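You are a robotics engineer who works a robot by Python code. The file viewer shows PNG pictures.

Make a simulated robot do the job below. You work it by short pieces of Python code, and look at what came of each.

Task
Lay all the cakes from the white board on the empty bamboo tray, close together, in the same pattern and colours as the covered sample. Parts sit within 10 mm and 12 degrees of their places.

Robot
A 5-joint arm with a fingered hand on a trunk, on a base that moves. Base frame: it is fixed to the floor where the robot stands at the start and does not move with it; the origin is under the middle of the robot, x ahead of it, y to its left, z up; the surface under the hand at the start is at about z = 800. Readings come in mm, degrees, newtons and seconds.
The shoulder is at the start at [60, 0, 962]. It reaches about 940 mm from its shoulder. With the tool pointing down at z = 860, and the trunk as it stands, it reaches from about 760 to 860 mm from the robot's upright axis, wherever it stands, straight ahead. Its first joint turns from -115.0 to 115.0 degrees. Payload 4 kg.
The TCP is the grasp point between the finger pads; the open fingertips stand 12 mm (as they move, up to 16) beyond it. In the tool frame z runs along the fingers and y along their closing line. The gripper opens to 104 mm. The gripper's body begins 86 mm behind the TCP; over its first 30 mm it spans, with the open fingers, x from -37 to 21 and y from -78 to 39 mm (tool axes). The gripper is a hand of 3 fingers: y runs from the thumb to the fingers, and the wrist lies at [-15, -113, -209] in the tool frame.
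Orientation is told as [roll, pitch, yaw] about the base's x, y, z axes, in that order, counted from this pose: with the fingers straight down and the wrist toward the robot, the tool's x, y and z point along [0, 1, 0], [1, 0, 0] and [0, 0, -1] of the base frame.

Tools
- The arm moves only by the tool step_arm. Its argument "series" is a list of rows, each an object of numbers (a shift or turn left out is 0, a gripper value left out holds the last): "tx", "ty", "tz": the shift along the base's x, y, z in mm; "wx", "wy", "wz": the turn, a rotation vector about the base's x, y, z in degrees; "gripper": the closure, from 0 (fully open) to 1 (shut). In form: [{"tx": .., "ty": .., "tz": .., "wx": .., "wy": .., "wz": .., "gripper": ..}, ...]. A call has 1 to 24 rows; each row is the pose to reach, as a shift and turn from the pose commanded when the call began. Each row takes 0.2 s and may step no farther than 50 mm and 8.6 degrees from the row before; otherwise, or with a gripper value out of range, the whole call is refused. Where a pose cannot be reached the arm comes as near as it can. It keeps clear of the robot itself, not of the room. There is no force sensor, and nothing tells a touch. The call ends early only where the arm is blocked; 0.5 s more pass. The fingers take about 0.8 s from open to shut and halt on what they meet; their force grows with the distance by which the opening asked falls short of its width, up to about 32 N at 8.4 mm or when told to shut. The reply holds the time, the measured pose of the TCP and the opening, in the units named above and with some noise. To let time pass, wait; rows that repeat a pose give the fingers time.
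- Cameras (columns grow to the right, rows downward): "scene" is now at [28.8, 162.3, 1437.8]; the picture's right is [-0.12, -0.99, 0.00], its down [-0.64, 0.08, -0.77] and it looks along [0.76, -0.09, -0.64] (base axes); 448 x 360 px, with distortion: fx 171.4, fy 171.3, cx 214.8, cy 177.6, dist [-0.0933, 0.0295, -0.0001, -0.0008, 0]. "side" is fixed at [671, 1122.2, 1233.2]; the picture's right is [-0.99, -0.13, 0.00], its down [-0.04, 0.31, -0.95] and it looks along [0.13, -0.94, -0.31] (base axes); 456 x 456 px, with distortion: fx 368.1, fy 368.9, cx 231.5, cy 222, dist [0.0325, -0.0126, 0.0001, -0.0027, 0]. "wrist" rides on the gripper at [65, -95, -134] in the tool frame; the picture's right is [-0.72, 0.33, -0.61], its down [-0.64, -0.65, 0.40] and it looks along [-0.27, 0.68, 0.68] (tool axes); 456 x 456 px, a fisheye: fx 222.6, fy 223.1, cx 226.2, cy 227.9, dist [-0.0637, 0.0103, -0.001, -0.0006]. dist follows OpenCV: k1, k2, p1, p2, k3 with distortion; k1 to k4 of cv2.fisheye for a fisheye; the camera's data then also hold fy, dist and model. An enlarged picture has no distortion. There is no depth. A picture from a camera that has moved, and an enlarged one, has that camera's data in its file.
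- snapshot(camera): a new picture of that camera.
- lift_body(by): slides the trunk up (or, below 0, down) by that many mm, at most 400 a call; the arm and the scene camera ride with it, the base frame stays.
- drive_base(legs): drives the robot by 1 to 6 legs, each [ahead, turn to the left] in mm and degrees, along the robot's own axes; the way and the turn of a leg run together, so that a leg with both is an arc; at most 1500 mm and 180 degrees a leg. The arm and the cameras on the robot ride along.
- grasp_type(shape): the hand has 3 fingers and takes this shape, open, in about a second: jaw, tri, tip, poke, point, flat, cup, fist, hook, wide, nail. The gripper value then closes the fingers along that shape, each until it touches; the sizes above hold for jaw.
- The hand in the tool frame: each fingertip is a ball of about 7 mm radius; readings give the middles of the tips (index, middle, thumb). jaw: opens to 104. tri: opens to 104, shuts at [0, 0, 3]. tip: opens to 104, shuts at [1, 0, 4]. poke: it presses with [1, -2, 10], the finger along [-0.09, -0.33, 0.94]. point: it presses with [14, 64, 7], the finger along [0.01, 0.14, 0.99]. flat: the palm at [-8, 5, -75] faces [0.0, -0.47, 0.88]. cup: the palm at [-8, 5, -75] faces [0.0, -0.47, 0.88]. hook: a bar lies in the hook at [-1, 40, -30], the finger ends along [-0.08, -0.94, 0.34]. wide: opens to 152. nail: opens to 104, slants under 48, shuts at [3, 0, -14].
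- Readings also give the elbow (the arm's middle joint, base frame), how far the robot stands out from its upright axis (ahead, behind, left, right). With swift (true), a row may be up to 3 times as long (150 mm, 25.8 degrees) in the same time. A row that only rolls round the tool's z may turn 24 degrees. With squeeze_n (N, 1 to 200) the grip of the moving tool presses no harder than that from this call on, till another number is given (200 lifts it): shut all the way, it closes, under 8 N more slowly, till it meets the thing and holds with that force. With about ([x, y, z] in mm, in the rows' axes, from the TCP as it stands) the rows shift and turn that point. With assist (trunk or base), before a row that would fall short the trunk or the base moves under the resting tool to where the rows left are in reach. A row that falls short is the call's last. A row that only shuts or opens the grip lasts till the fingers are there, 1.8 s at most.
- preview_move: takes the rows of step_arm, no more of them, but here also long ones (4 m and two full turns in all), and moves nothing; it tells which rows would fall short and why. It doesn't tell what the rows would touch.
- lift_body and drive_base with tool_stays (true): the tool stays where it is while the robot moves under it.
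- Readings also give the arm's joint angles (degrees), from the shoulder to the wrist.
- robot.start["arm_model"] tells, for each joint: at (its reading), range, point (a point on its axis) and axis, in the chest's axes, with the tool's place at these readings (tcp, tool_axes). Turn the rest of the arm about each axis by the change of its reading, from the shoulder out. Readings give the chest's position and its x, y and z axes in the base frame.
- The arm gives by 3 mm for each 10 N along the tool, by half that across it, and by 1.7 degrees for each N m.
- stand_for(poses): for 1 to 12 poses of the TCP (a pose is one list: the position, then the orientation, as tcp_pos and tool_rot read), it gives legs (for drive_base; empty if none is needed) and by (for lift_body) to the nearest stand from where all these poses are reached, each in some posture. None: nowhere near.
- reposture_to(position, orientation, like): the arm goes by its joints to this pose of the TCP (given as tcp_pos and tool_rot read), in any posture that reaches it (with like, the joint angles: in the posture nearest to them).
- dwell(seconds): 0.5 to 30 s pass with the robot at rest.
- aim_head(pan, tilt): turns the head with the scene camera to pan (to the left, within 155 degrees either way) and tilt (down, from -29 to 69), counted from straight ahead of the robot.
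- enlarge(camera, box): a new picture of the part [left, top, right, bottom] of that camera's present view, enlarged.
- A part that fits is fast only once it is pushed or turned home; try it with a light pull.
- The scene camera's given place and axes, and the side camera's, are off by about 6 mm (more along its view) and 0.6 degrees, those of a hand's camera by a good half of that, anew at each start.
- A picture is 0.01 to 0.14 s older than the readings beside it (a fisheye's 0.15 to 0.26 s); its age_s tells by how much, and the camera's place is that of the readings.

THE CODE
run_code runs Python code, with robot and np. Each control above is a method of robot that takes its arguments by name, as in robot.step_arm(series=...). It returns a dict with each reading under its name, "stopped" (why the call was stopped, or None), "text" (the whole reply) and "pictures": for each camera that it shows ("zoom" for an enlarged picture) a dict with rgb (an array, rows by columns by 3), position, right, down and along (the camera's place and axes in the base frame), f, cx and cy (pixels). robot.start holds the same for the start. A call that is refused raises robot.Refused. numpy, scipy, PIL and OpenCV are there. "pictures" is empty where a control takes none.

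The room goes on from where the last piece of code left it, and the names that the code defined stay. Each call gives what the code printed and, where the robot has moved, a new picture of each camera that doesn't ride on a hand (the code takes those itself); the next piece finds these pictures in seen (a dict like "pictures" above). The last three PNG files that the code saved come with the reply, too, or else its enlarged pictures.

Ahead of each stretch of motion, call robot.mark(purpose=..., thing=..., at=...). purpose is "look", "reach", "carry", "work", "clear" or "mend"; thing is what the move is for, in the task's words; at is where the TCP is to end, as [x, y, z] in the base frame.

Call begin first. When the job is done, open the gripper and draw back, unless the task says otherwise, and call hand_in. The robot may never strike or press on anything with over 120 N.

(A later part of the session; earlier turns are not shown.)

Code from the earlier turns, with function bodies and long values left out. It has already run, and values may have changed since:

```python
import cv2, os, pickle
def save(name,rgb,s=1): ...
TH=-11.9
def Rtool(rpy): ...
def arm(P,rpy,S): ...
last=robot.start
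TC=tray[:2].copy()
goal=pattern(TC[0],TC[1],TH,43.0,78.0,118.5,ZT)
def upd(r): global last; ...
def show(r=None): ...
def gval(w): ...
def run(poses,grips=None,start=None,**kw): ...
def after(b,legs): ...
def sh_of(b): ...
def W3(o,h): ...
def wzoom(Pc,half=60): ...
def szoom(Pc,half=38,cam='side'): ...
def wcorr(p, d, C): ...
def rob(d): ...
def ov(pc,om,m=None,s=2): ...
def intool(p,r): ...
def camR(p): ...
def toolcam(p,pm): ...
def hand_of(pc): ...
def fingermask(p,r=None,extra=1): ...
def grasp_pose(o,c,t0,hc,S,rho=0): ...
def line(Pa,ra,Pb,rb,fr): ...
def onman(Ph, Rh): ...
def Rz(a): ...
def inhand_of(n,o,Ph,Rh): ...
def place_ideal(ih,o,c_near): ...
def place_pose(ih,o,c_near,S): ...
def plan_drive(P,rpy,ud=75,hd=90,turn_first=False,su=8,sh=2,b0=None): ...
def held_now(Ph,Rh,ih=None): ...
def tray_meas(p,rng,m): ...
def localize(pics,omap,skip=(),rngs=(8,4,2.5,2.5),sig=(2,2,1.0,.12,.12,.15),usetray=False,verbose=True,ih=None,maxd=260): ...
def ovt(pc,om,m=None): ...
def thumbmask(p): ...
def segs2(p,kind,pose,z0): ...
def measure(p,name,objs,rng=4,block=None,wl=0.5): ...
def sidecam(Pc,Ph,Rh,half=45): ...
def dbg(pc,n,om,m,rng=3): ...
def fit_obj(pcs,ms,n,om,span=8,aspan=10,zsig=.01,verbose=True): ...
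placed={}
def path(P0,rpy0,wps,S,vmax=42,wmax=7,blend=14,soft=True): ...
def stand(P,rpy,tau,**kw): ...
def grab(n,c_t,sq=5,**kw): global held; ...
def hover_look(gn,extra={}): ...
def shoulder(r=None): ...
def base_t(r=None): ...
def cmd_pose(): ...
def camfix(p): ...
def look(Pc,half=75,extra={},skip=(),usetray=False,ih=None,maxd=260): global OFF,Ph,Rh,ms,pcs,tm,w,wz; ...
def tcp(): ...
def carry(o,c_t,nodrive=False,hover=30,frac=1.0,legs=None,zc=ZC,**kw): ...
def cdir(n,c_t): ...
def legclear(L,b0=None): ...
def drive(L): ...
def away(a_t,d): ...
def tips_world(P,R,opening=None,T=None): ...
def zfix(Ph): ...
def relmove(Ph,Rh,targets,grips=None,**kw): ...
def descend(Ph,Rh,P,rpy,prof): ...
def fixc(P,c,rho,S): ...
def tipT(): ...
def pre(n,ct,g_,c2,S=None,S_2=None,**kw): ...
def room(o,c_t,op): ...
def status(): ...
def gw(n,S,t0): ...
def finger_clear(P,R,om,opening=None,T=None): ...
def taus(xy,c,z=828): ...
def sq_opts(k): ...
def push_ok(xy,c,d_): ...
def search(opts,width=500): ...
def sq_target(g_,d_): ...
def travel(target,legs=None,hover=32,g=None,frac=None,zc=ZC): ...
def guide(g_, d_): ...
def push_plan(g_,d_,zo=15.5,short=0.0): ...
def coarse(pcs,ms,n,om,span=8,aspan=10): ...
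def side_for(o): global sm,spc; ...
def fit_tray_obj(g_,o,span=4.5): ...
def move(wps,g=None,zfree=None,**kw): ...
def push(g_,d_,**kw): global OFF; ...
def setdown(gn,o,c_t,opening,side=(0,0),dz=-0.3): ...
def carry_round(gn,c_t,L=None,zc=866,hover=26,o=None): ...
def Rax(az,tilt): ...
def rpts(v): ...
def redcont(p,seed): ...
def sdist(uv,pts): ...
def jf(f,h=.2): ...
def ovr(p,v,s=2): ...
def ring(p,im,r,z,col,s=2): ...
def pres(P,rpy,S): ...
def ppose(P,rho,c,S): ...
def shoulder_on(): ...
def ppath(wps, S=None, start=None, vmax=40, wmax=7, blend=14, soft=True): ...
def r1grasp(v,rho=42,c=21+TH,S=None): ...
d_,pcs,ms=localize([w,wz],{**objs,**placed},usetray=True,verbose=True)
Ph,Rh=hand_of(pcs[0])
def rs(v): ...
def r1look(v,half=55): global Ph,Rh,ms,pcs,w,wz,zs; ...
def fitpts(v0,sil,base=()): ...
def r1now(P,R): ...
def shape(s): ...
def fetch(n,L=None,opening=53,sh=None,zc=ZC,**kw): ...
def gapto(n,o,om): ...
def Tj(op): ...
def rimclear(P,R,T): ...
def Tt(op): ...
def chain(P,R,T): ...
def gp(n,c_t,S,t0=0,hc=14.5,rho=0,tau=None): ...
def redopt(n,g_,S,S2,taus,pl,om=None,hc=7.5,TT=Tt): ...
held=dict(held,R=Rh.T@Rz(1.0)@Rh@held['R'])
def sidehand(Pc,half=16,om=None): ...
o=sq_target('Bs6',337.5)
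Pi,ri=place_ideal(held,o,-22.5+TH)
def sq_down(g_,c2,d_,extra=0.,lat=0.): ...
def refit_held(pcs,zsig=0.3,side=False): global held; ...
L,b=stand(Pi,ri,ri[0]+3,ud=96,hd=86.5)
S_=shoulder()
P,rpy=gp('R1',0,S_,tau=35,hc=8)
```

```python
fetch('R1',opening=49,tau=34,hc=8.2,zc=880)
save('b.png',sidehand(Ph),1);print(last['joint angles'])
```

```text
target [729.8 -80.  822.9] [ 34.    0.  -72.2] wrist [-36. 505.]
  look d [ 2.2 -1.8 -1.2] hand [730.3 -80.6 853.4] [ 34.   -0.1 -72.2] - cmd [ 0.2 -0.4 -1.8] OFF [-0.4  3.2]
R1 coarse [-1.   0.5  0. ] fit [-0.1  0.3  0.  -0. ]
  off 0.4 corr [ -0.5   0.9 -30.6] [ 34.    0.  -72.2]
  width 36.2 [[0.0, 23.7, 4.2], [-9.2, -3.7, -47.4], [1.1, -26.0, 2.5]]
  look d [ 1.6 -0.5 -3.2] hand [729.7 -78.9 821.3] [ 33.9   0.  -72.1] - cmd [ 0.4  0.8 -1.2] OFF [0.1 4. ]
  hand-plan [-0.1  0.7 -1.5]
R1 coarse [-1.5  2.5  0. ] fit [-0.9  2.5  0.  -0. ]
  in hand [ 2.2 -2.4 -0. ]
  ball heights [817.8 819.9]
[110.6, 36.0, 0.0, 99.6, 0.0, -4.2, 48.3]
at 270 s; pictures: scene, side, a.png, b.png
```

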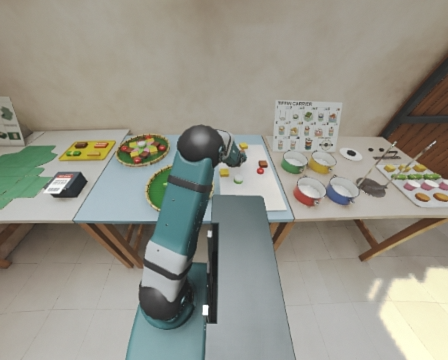

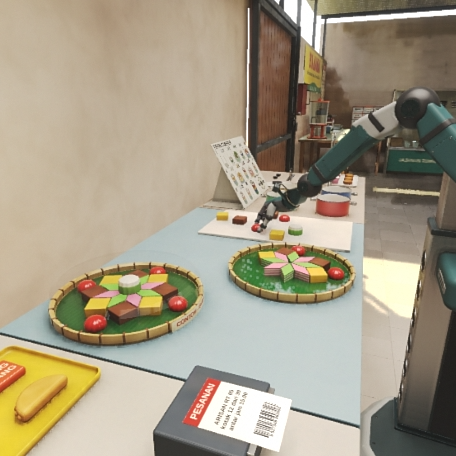

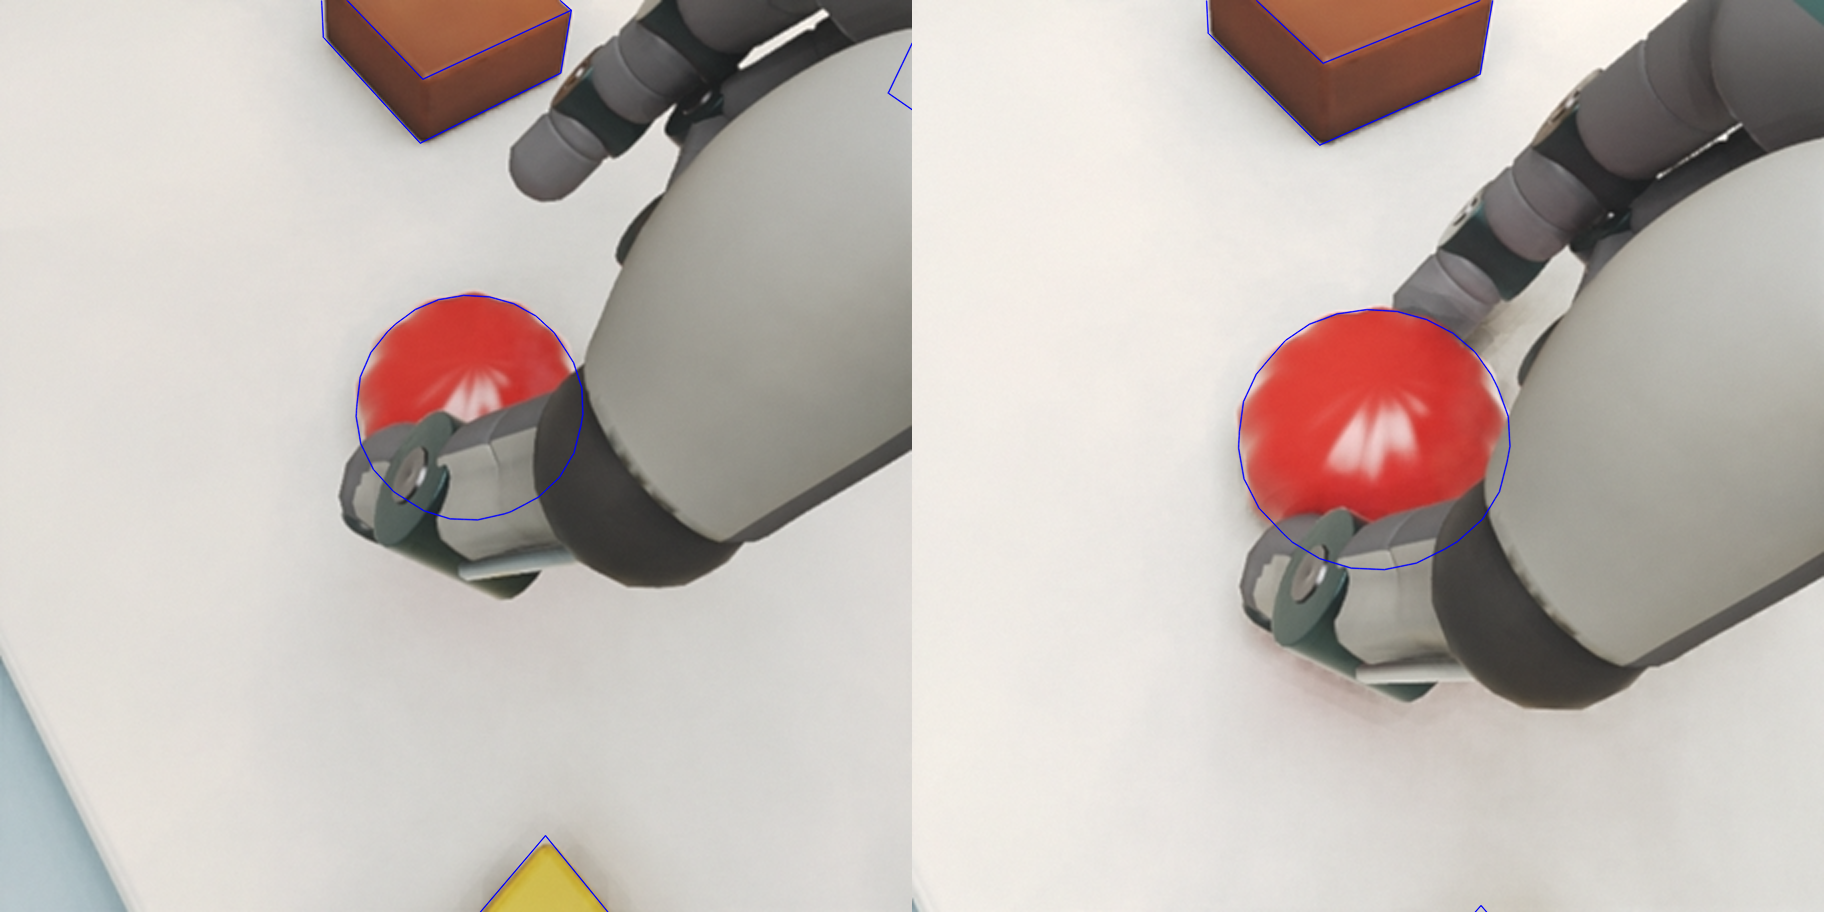

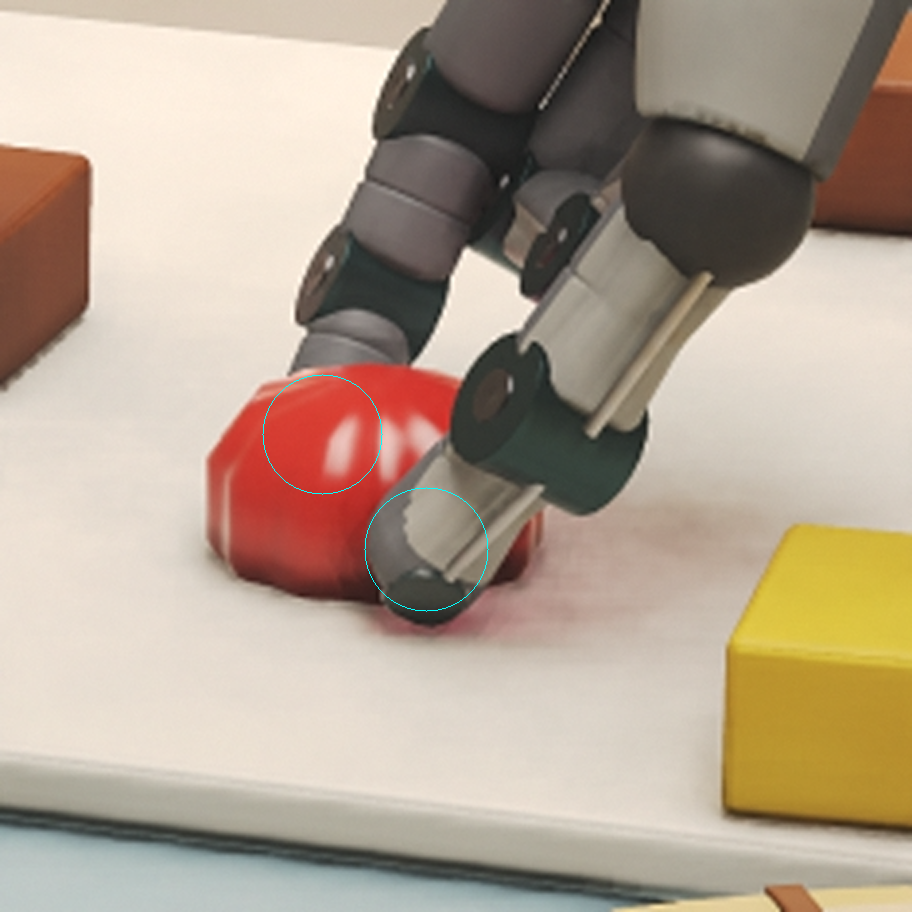

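```python
oR0=goal['Rr0']-np.r_[away(0,2.5),0,0]
carry_round('Rr0',-37,zc=864,o=oR0);room(oR0,-37,41)
P,rpy,dt=place_pose(held,oR0,-37+TH,onman(Ph,Rh)[0])
for T in (np.array(last['fingertips'])[[0,2]],Tt(41)):
    print([(round(np.hypot(*(q[:2]-TC[:2])),1),round(q[2],1),r) for q,r in chain(P,Rtool(rpy),T)[:4]],rimclear(P,Rtool(rpy),T))
im=cv2.resize(pcs[1]['rgb'],None,fx=2,fy=2,interpolation=cv2.INTER_CUBIC)
ring(pcs[1],im,152,810.6,(255,0,0));ring(pcs[1],im,154,826,(255,0,255));ring(pcs[1],im,163,825,(0,0,255));save('c.png',im,1)
```

```text
width 36.2 -> 37.2 [[0.0, 23.7, 4.2], [-8.8, -4.0, -53.2], [0.1, -26.3, 3.3]]
  target [740.1 196.2 820.3] [ 33.9   0.  -48.6] wrist [-12. 415.]
  width 36.3 [[0.0, 23.7, 4.2], [-8.8, -4.0, -53.2], [1.8, -25.9, 3.1]]
  look d [ 0.3 -0.8  0.5] hand [740.5 197.3 848.4] [ 34.   -0.2 -48.6] - cmd [0.2 0.9 2.1] OFF [0.2 4.9]
R1 coarse [-1.5  0.5  0. ] fit [ 0.4  0.   0.  -0. ]
  tilt change 0.0 corr [ -0.8  -1.2 -28.1] [ 2.5 -2.1  0.2]
  room [(33.9, 'Ys7'), (5.8, 'Gd0')] [(35.8, 'Ys7'), (6.4, 'Gd0')]
[(np.float64(137.6), np.float64(816.9), 7), (np.float64(143.3), np.float64(810.2), 1), (np.float64(141.7), np.float64(830.7), 8.5), (np.float64(140.9), np.float64(849.5), 9)] 2.1
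[(np.float64(141.4), np.float64(817.0), 7), (np.float64(147.1), np.float64(810.4), 1), (np.float64(145.7), np.float64(830.8), 8.5), (np.float64(144.9), np.float64(849.7), 9)] -1.6
at 274 s; pictures: scene, side, b.png, c.png
```

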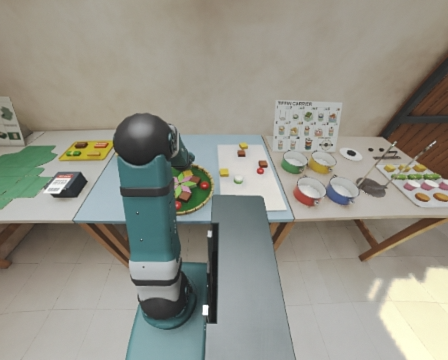

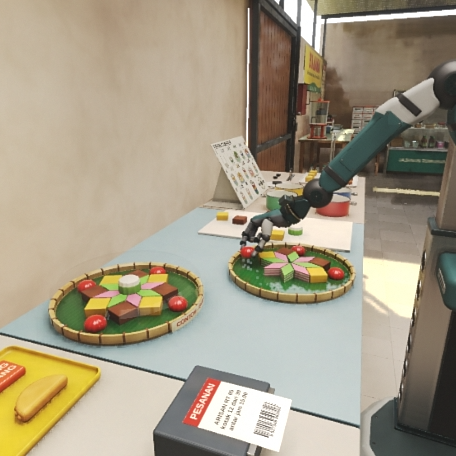

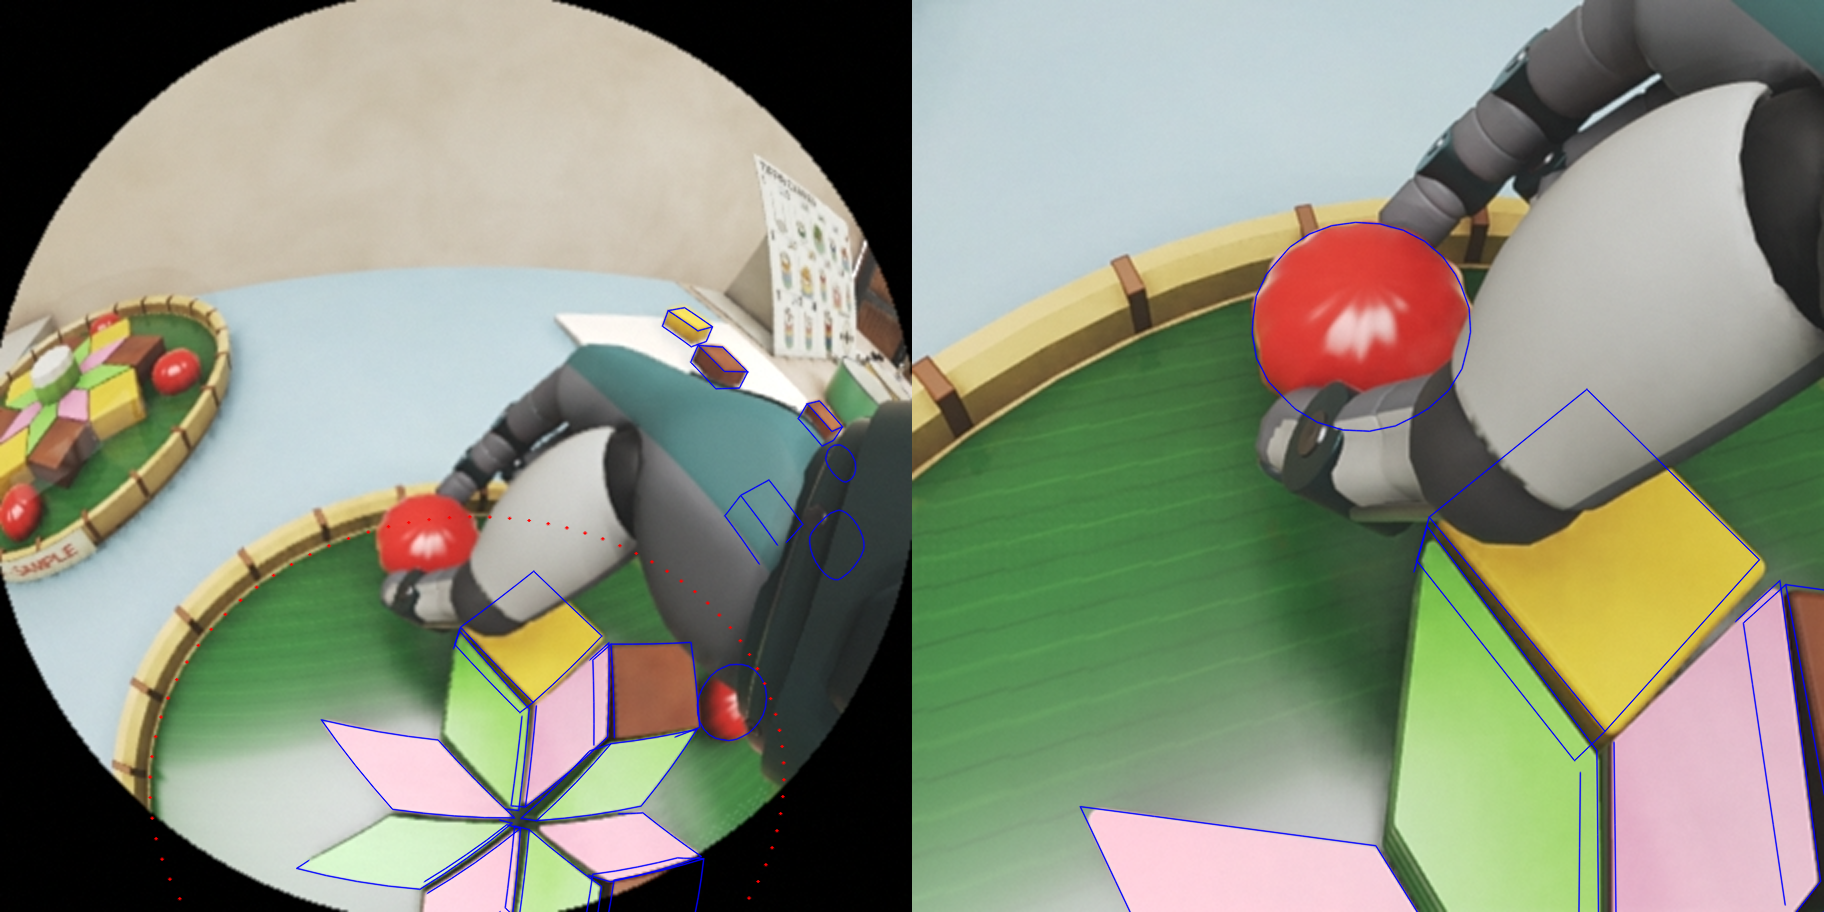

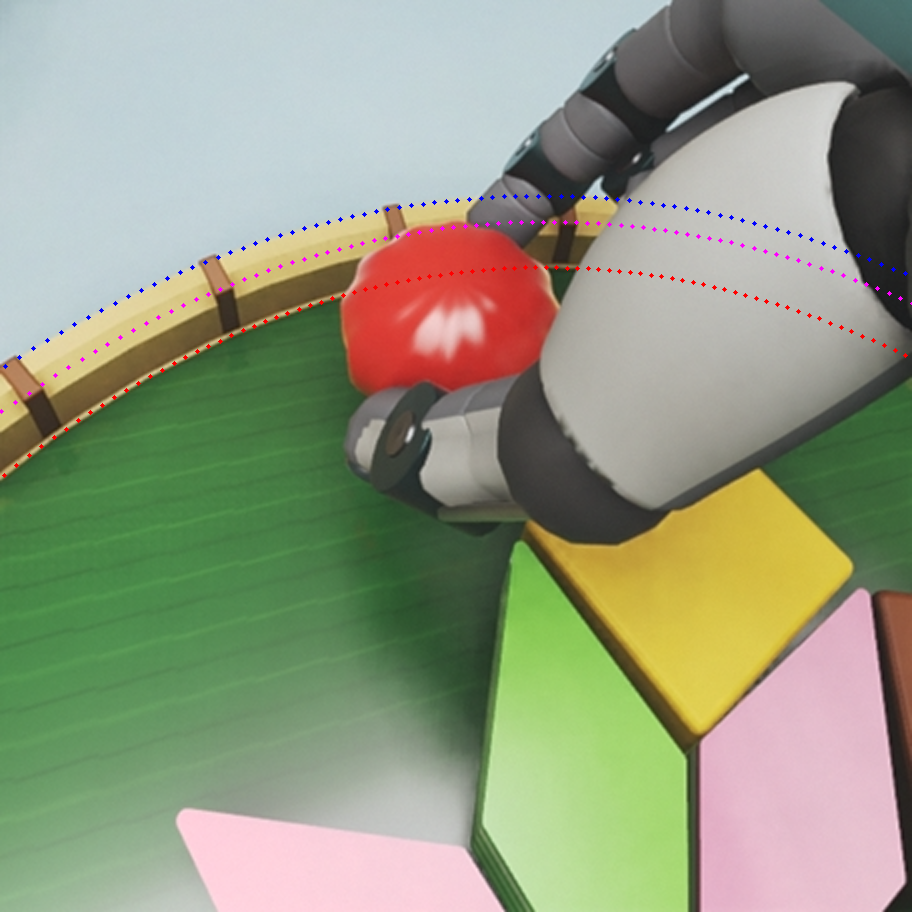

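```python
setdown('Rr0',oR0,-37,42,dz=1.0);status();print(last['fingertips'])
```

```text
look d [-0.4 -0.8 -0.6] hand [739.2 196.  821.3] [ 33.8   0.4 -48.9] - cmd [-0.5  0.2 -0.7] OFF [-0.3  5.1]
  hand-plan [-0.5 -0.1 -0. ] width 41.6
Rr0 coarse [-1.  -0.5  0. ] fit [-0.3 -0.3 -0.  -0. ]
{'Gd4': [-0.0, 0.2, -0.1], 'Gd0': [-0.0, -0.4, -2.2], 'Pd3': [0.0, -0.7, 0.6], 'Pd5': [-1.3, -0.3, 0.9], 'Pd7': [0.4, -0.0, -3.2], 'Pd1': [-0.7, 0.1, -0.4], 'Gd6': [-0.4, 1.2, 2.2], 'Gd2': [-0.3, 0.4, 1.3], 'Ys7': [-0.1, -0.8, 0.2], 'Rr6': [-0.9, 0.7, -0.0], 'Bs4': [-0.1, -2.3, -1.9], 'Ys3': [0.4, 0.2, 0.0], 'Rr4': [1.2, 0.8, 0.0], 'Bs6': [-1.5, 0.7, -0.3], 'Rr0': [-2.8, 0.2, -0.0]}
[[-0.6, 28.1, 5.2], [-9.0, -4.1, -48.6], [1.0, -29.0, 2.9]]
at 276 s; pictures: scene, side, c.png
```

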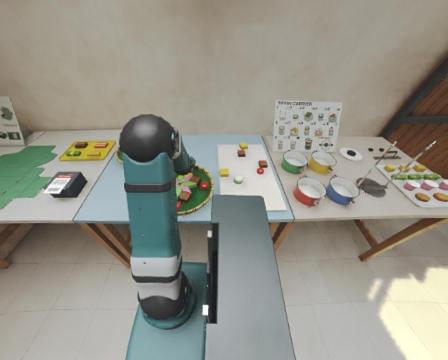

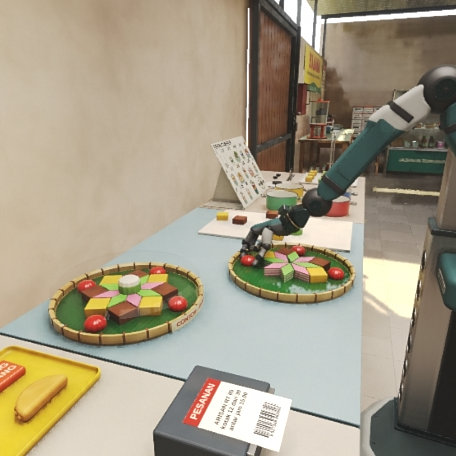

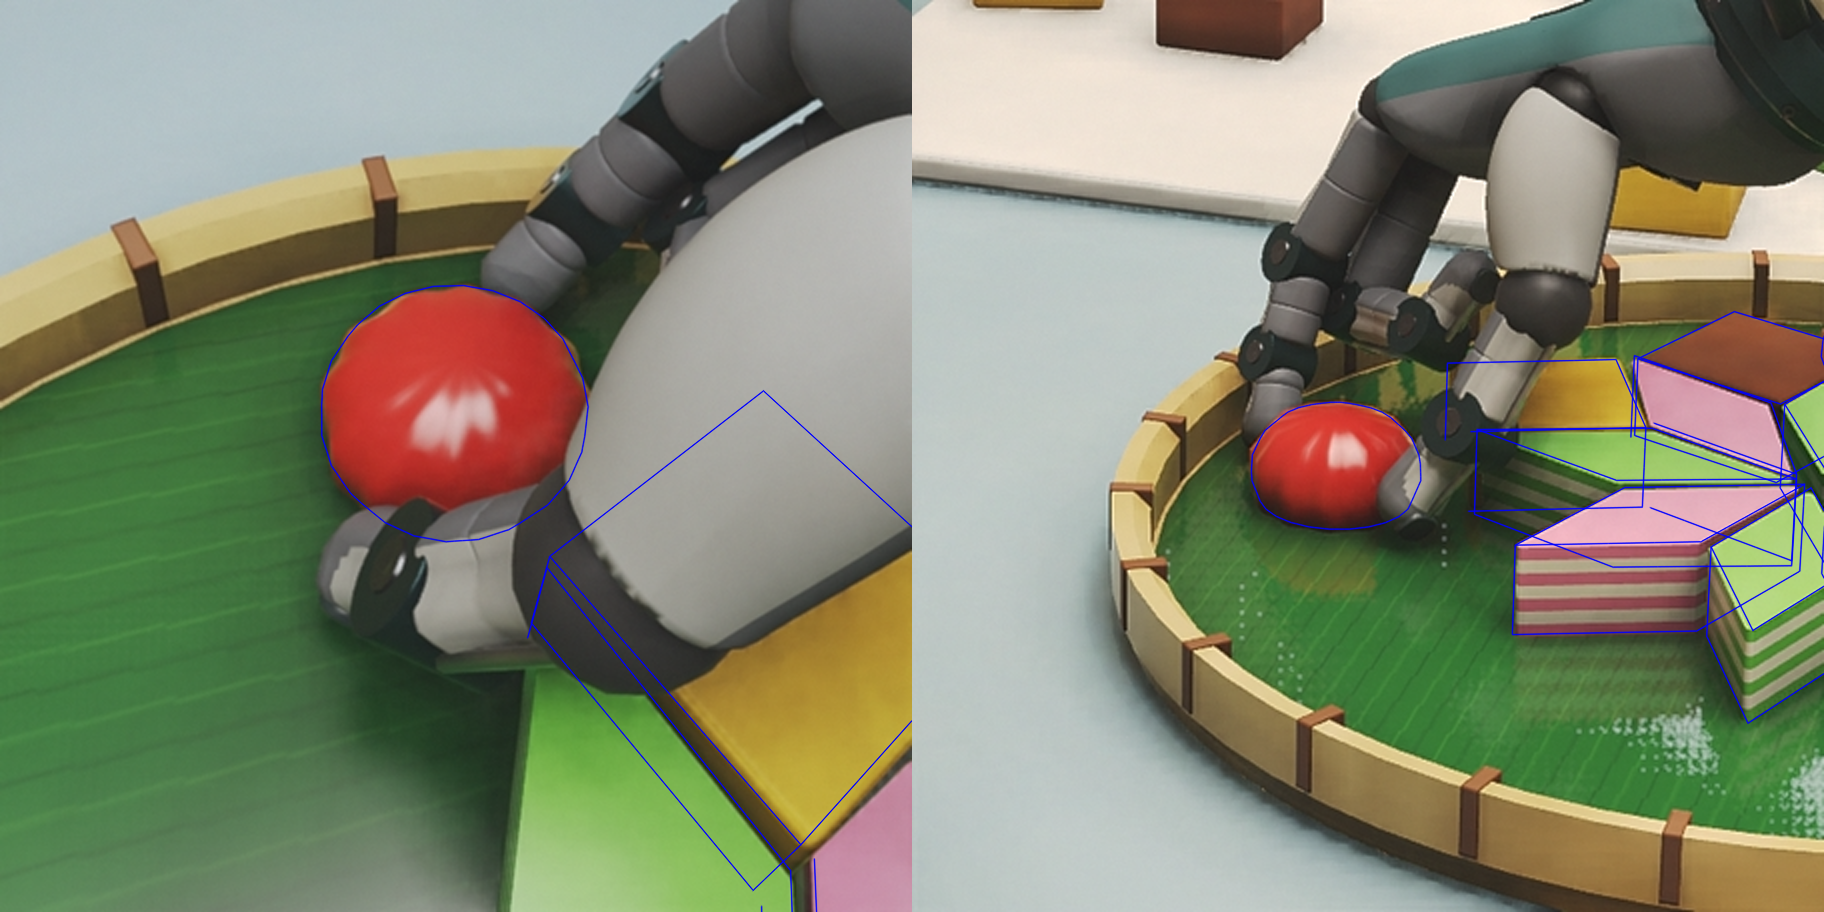

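```python
for w_ in (-150,-120,-90): pre('B1',0,sq_target('Bs2',67.5),67.5,S_2=sh_of(np.array([85,w_,90.])))
print(gapto('Bs2',sq_target('Bs2',67.5),placed))
for w_ in (-120,-90):
  for w2 in (60,90): pre('Y1',0,sq_target('Ys5',202.5),22.5,S=sh_of(np.array([85,w_,90.])),S_2=sh_of(np.array([88,w2,88.])),rho=-7,hc=13.5)
P,rpy=gp('B1',0,shoulder());print(arm(P+[0,0,52],rpy,shoulder()))
```

```text
B1 [-16.1   0.  -13.9] psi -22.2 q1 109.0 wrist 653 tilt change 1.6 place wrist [ 37. 588.]
   pick room [(9.7, 'Y1'), (76.1, 'Y1')] place room [(33.9, 'Gd2'), (2.5, 'Pd3')]
B1 [-16.1   0.  -13.9] psi -22.2 q1 109.0 wrist 653 tilt change 0.2 place wrist [ 36. 564.]
   pick room [(9.7, 'Y1'), (76.1, 'Y1')] place room [(33.9, 'Gd2'), (2.4, 'Pd3')]
B1 [-16.1   0.  -13.9] psi -22.2 q1 109.0 wrist 653 tilt change -1.2 place wrist [ 34. 540.]
   pick room [(9.7, 'Y1'), (76.1, 'Y1')] place room [(34.0, 'Gd2'), (2.3, 'Pd3')]
[(1.6, 'Gd2'), (26.2, 'Pd3'), (27.0, 'Ys3')]
Y1 [-11.2  -7.    4.3] psi 3.6 q1 83.3 wrist 668 tilt change 6.9 place wrist [  6. 318.]
   pick room [(78.9, 'B1'), (7.4, 'B1')] place room [(6.4, 'Gd6'), (30.1, 'Bs4')]
Y1 [-11.2  -7.    4.3] psi 3.6 q1 83.3 wrist 668 tilt change 3.9 place wrist [  2. 308.]
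   pick room [(78.9, 'B1'), (7.4, 'B1')] place room [(6.4, 'Gd6'), (30.0, 'Bs4')]
Y1 [-13.1  -7.    4.3] psi 1.6 q1 85.3 wrist 665 tilt change 8.7 place wrist [  6. 318.]
   pick room [(78.9, 'B1'), (7.0, 'B1')] place room [(6.4, 'Gd6'), (30.2, 'Bs4')]
Y1 [-13.1  -7.    4.3] psi 1.6 q1 85.3 wrist 665 tilt change 5.8 place wrist [  2. 308.]
   pick room [(78.9, 'B1'), (7.0, 'B1')] place room [(6.4, 'Gd6'), (30.1, 'Bs4')]
(np.float64(-34.05599179892779), np.float64(661.0471123369673))
at 276 s; pictures: none, as the robot has not moved
```

```python
fetch('B1',opening=53,zc=880)
o=sq_target('Bs2',67.5);Pi,ri=place_ideal(held,o,67.5+TH);print(Pi.round(1),ri.round(1))
for dt in (1,2): L,b=stand(Pi,ri,ri[0]+dt,ud=85,hd=90);print(legclear(L))
```

```text
target [ 799.7 -148.9  829.7] [-16.1   0.  -13.9] wrist [-34. 653.]
  look d [ 2.  -4.1  0.1] hand [ 800.3 -149.7  861.1] [-15.8   0.3 -14.1] - cmd [ 0.5 -0.9  0.4] OFF [0.2 4.1]
B1 coarse [ 0. -1.  0.] fit [-0.2 -0.   0.  -0. ]
  off 0.5 corr [ -0.7   0.8 -31.4] [-16.1   0.  -13.9]
  width 40.3 [[0.3, 26.9, 3.0], [-8.8, -3.9, -52.4], [0.5, -27.1, 3.0]]
  look d [-0.3 -2.2 -0.9] hand [ 798.7 -148.9  830.2] [-16.3  -0.3 -13.5] - cmd [-0.8  0.7  0.5] OFF [-0.6  4.9]
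  hand-plan [-0.8  0.1  0.5]
B1 coarse [-0.5  0.   0. ] fit [-0.6  0.7 -0.2 -0. ]
  in hand [2.  0.1 8. ]
[624.7 318.9 829.2] [-16.3  -0.3  56.1]
plan [[-395.3, 3.0]] -> [  85.5 -144.1   89.9] q1 41.0 wrist dist 581
20.18426920977413
plan [[-419.1, 3.1]] -> [  85.2 -167.9   90. ] q1 40.0 wrist dist 600
20.37967845983502
at 282 s; pictures: scene, side, a.png
```

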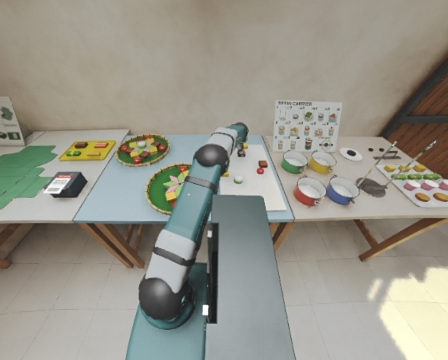

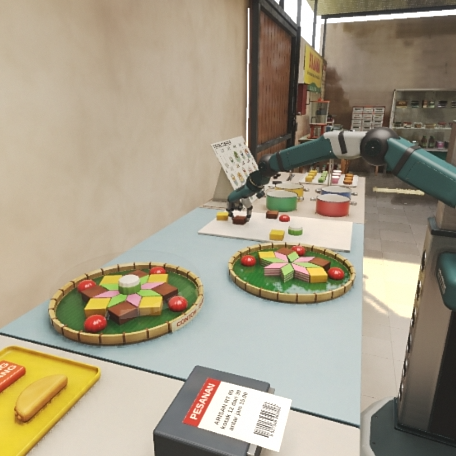

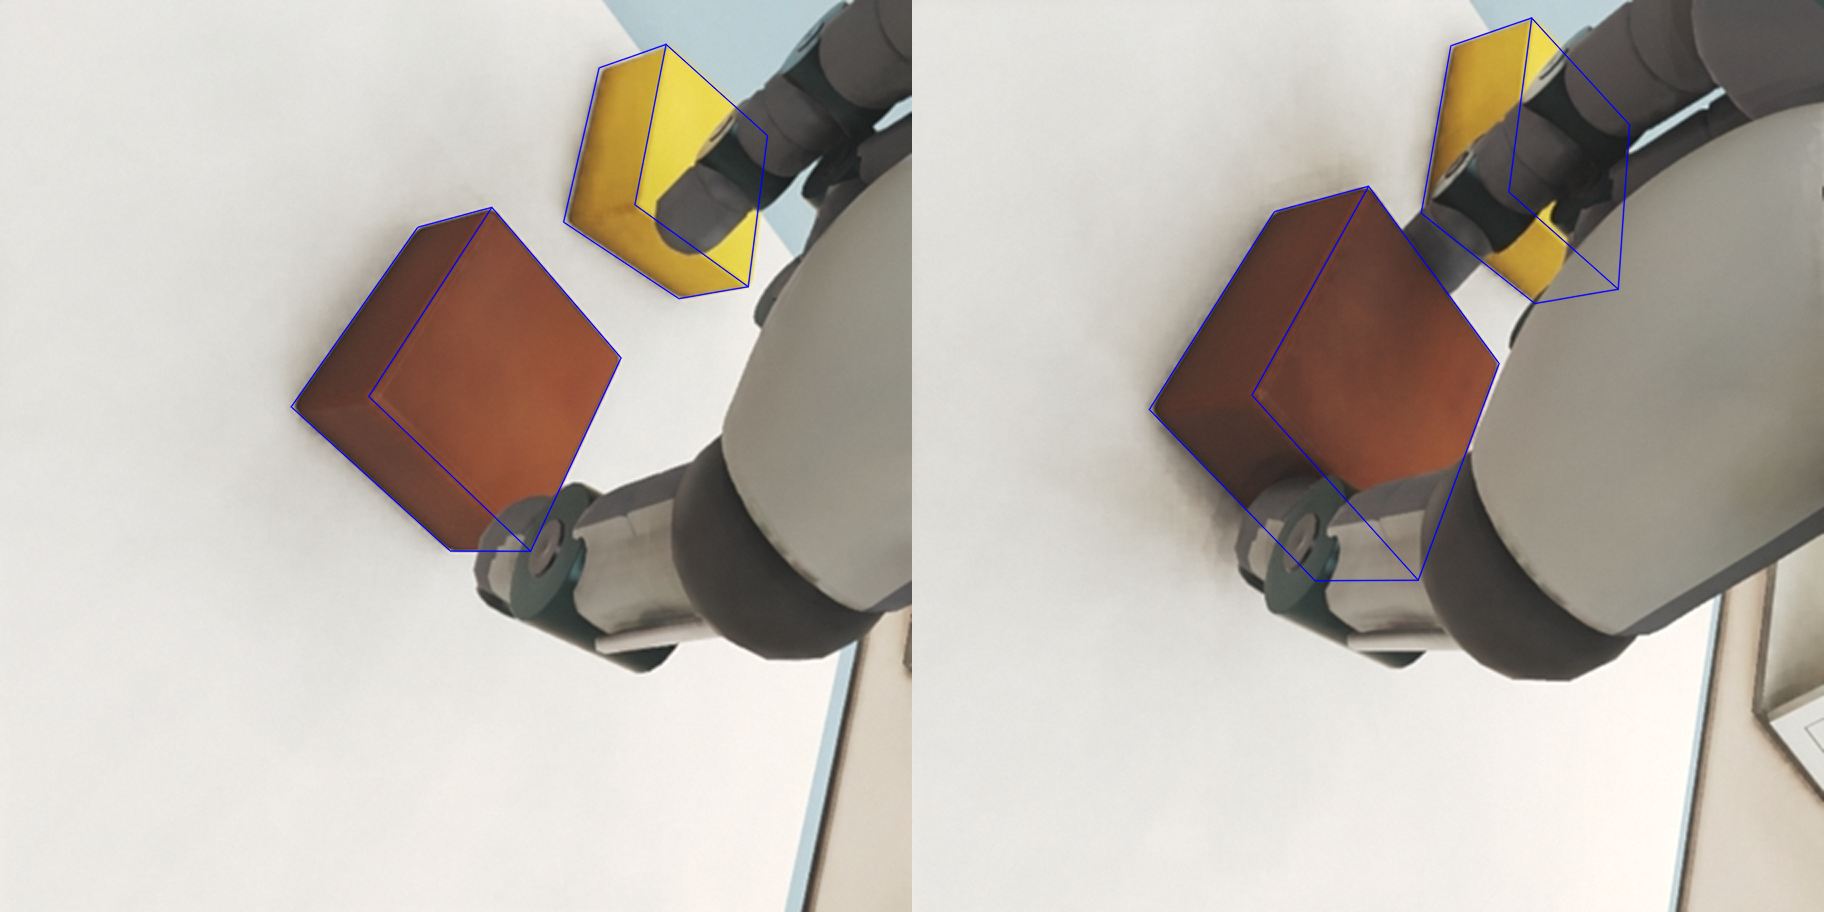

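```python
L,b=stand(Pi,ri,ri[0]+1.2,ud=85,hd=90)
carry(o,67.5,legs=L);print(last['grip_width']);room(o,67.5,48.5)
```

```text
plan [[-400.0, 3.0]] -> [  85.5 -148.7   89.9] q1 40.8 wrist dist 585
  swing 0.3 1 hand [801. 289.] -> [787. -74.]
  clear of the table legs by 20
drove [[-400.0, 3.0]] -> [  85.  -154.6   90.6] t 287.1
  target [624.9 318.8 829.2] [-14.9  -0.3  56.1] wrist [ 37. 590.]
  look d [ 2.4 -1.9  1.4] hand [625.6 319.7 859.4] [-14.9  -0.3  56.4] - cmd [0.7 0.9 0.1] OFF [0.2 5.8]
B1 coarse [ 0.5  0.  -1. ] fit [-0.4  0.4 -0.4 -0.1]
  tilt change 1.4 corr [ -0.3  -1.3 -30.2]
40.2
  room [(30.1, 'Gd2'), (6.2, 'Pd3')] [(33.3, 'Gd2'), (2.3, 'Pd3')]
at 291 s; pictures: scene, side, b.png
```

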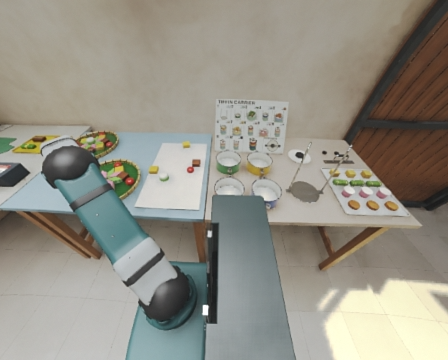

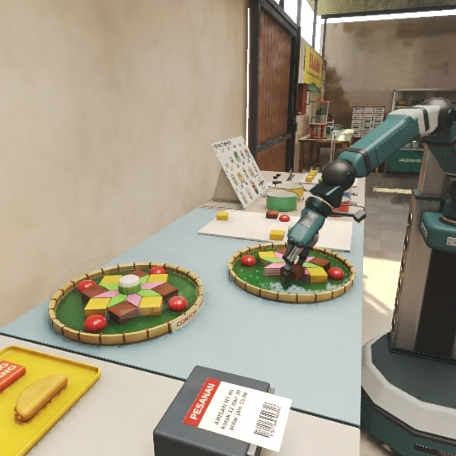

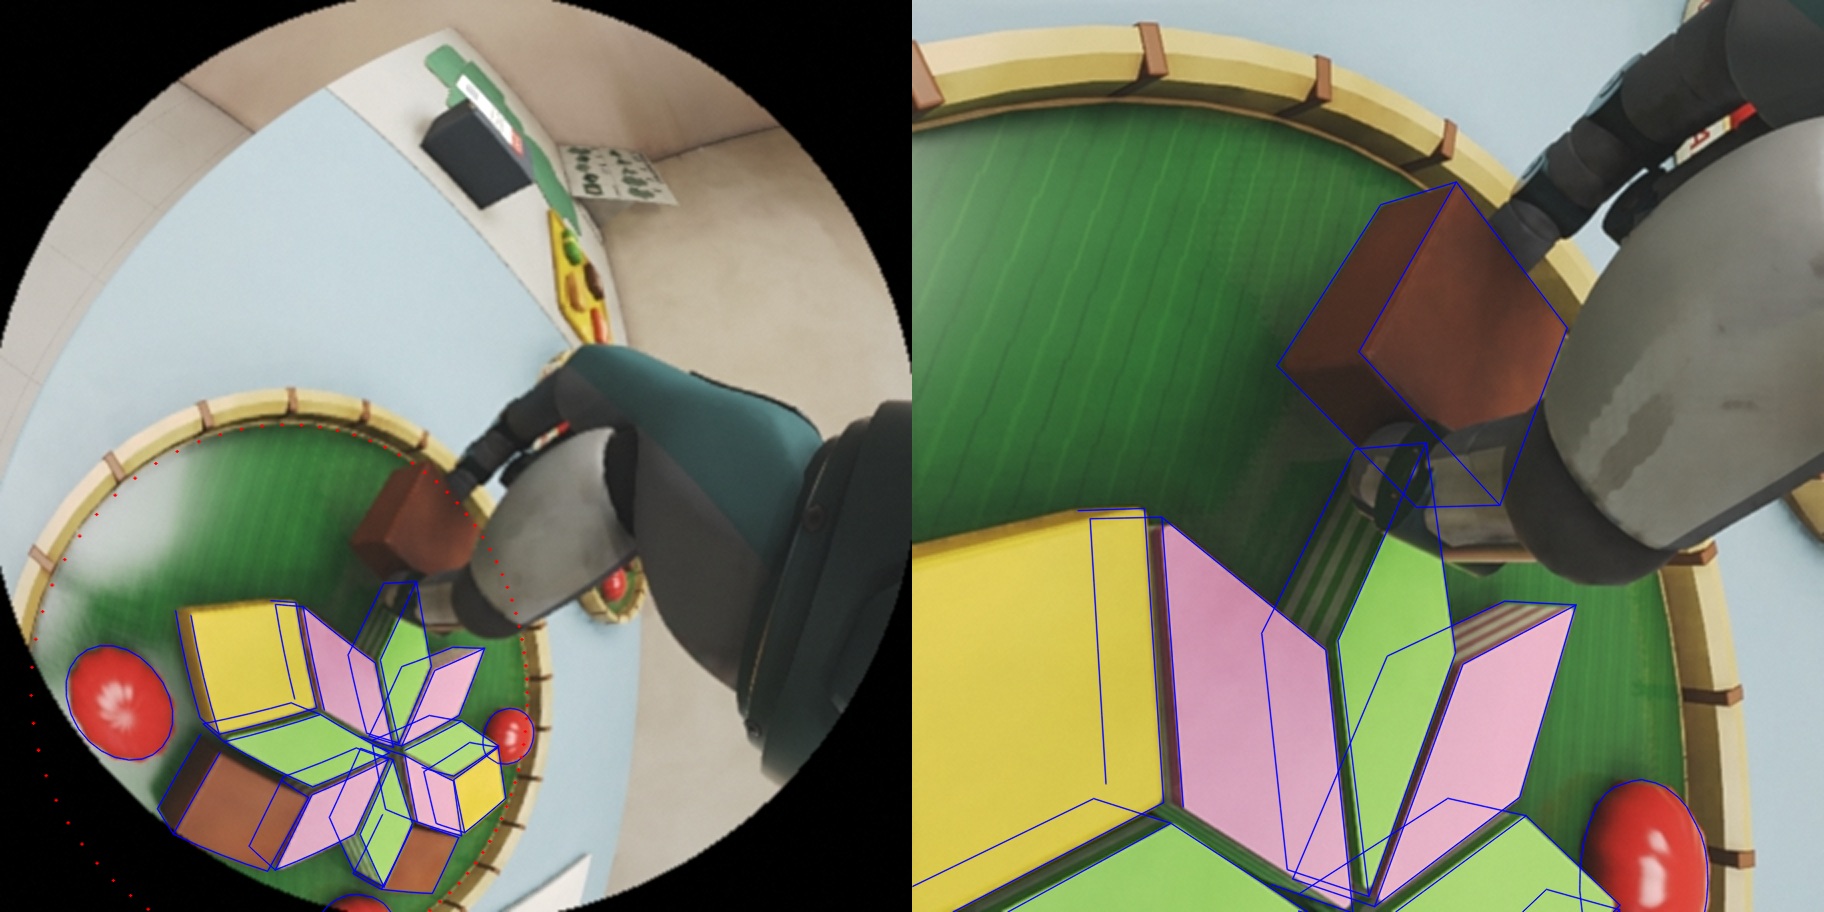

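```python
sq_down('Bs2',67.5,67.5,extra=1.2,lat=0.5);g_=gapto('Bs2',placed['Bs2'],placed);print(g_,gapto('Bs2',goal['Bs2'],placed))
from shutil import copyfile
copyfile('c.png','b.png')
e_=(placed['Bs2']-sq_target('Bs2',67.5));print(e_.round(1))
if np.hypot(*e_[:2])<4 and abs(e_[2])<4 and last['grip_width']>45: push('Bs2',67.5,short=0.4);status()
```

```text
look d [ 1.1 -1.1 -0.6] hand [624.9 320.5 830.3] [-15.   -0.3  56.4] - cmd [-0.6  0.4  1. ] OFF [-0.5  6.3]
  hand-plan [-0.7  0.8  1. ] width 48.1
Bs2 coarse [-0.5 -1.5  0. ] fit [-1.3 -0.   0.  -0. ]
[(3.1, 'Gd2'), (26.7, 'Pd3'), (27.5, 'Ys3')] [(1.6, 'Gd2'), (3.2, 'Pd3'), (4.3, 'Ys3')]
[-1.   1.2  0.  -0. ]
  rock 13.0 gap 3.8 push [-13.9 -23.1   0. ] least room (17.1, 'Gd2') (2.6, 'Pd3') wrist [ 38. 649.]
  look d [ 1.3 -2.6  0.2] hand [610.3 297.8 837.3] [-10.3  13.   56.1] - cmd [-0.2 -2.3 -0.3] OFF [-0.7  4. ]
  hand-plan [-0.4 -2.1 -0.3]
Bs2 coarse [-1.5 -3.   0. ] fit [-2.  -2.3  0.4 -0. ]
  along, across -3.0 0.4
{'Gd4': [-0.0, 0.2, -0.1], 'Gd0': [-0.0, -0.4, -2.2], 'Pd3': [0.0, -0.7, 0.6], 'Pd5': [-1.3, -0.3, 0.9], 'Pd7': [0.4, -0.0, -3.2], 'Pd1': [-0.7, 0.1, -0.4], 'Gd6': [-0.4, 1.2, 2.2], 'Gd2': [-0.3, 0.4, 1.3], 'Ys7': [-0.1, -0.8, 0.2], 'Rr6': [-0.9, 0.7, -0.0], 'Bs4': [-0.1, -2.3, -1.9], 'Ys3': [0.4, 0.2, 0.0], 'Rr4': [1.2, 0.8, 0.0], 'Bs6': [-1.5, 0.7, -0.3], 'Rr0': [-2.8, 0.2, -0.0], 'Bs2': [-2.0, -2.3, 0.4]}
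at 296 s; pictures: scene, side, b.png, c.png
```

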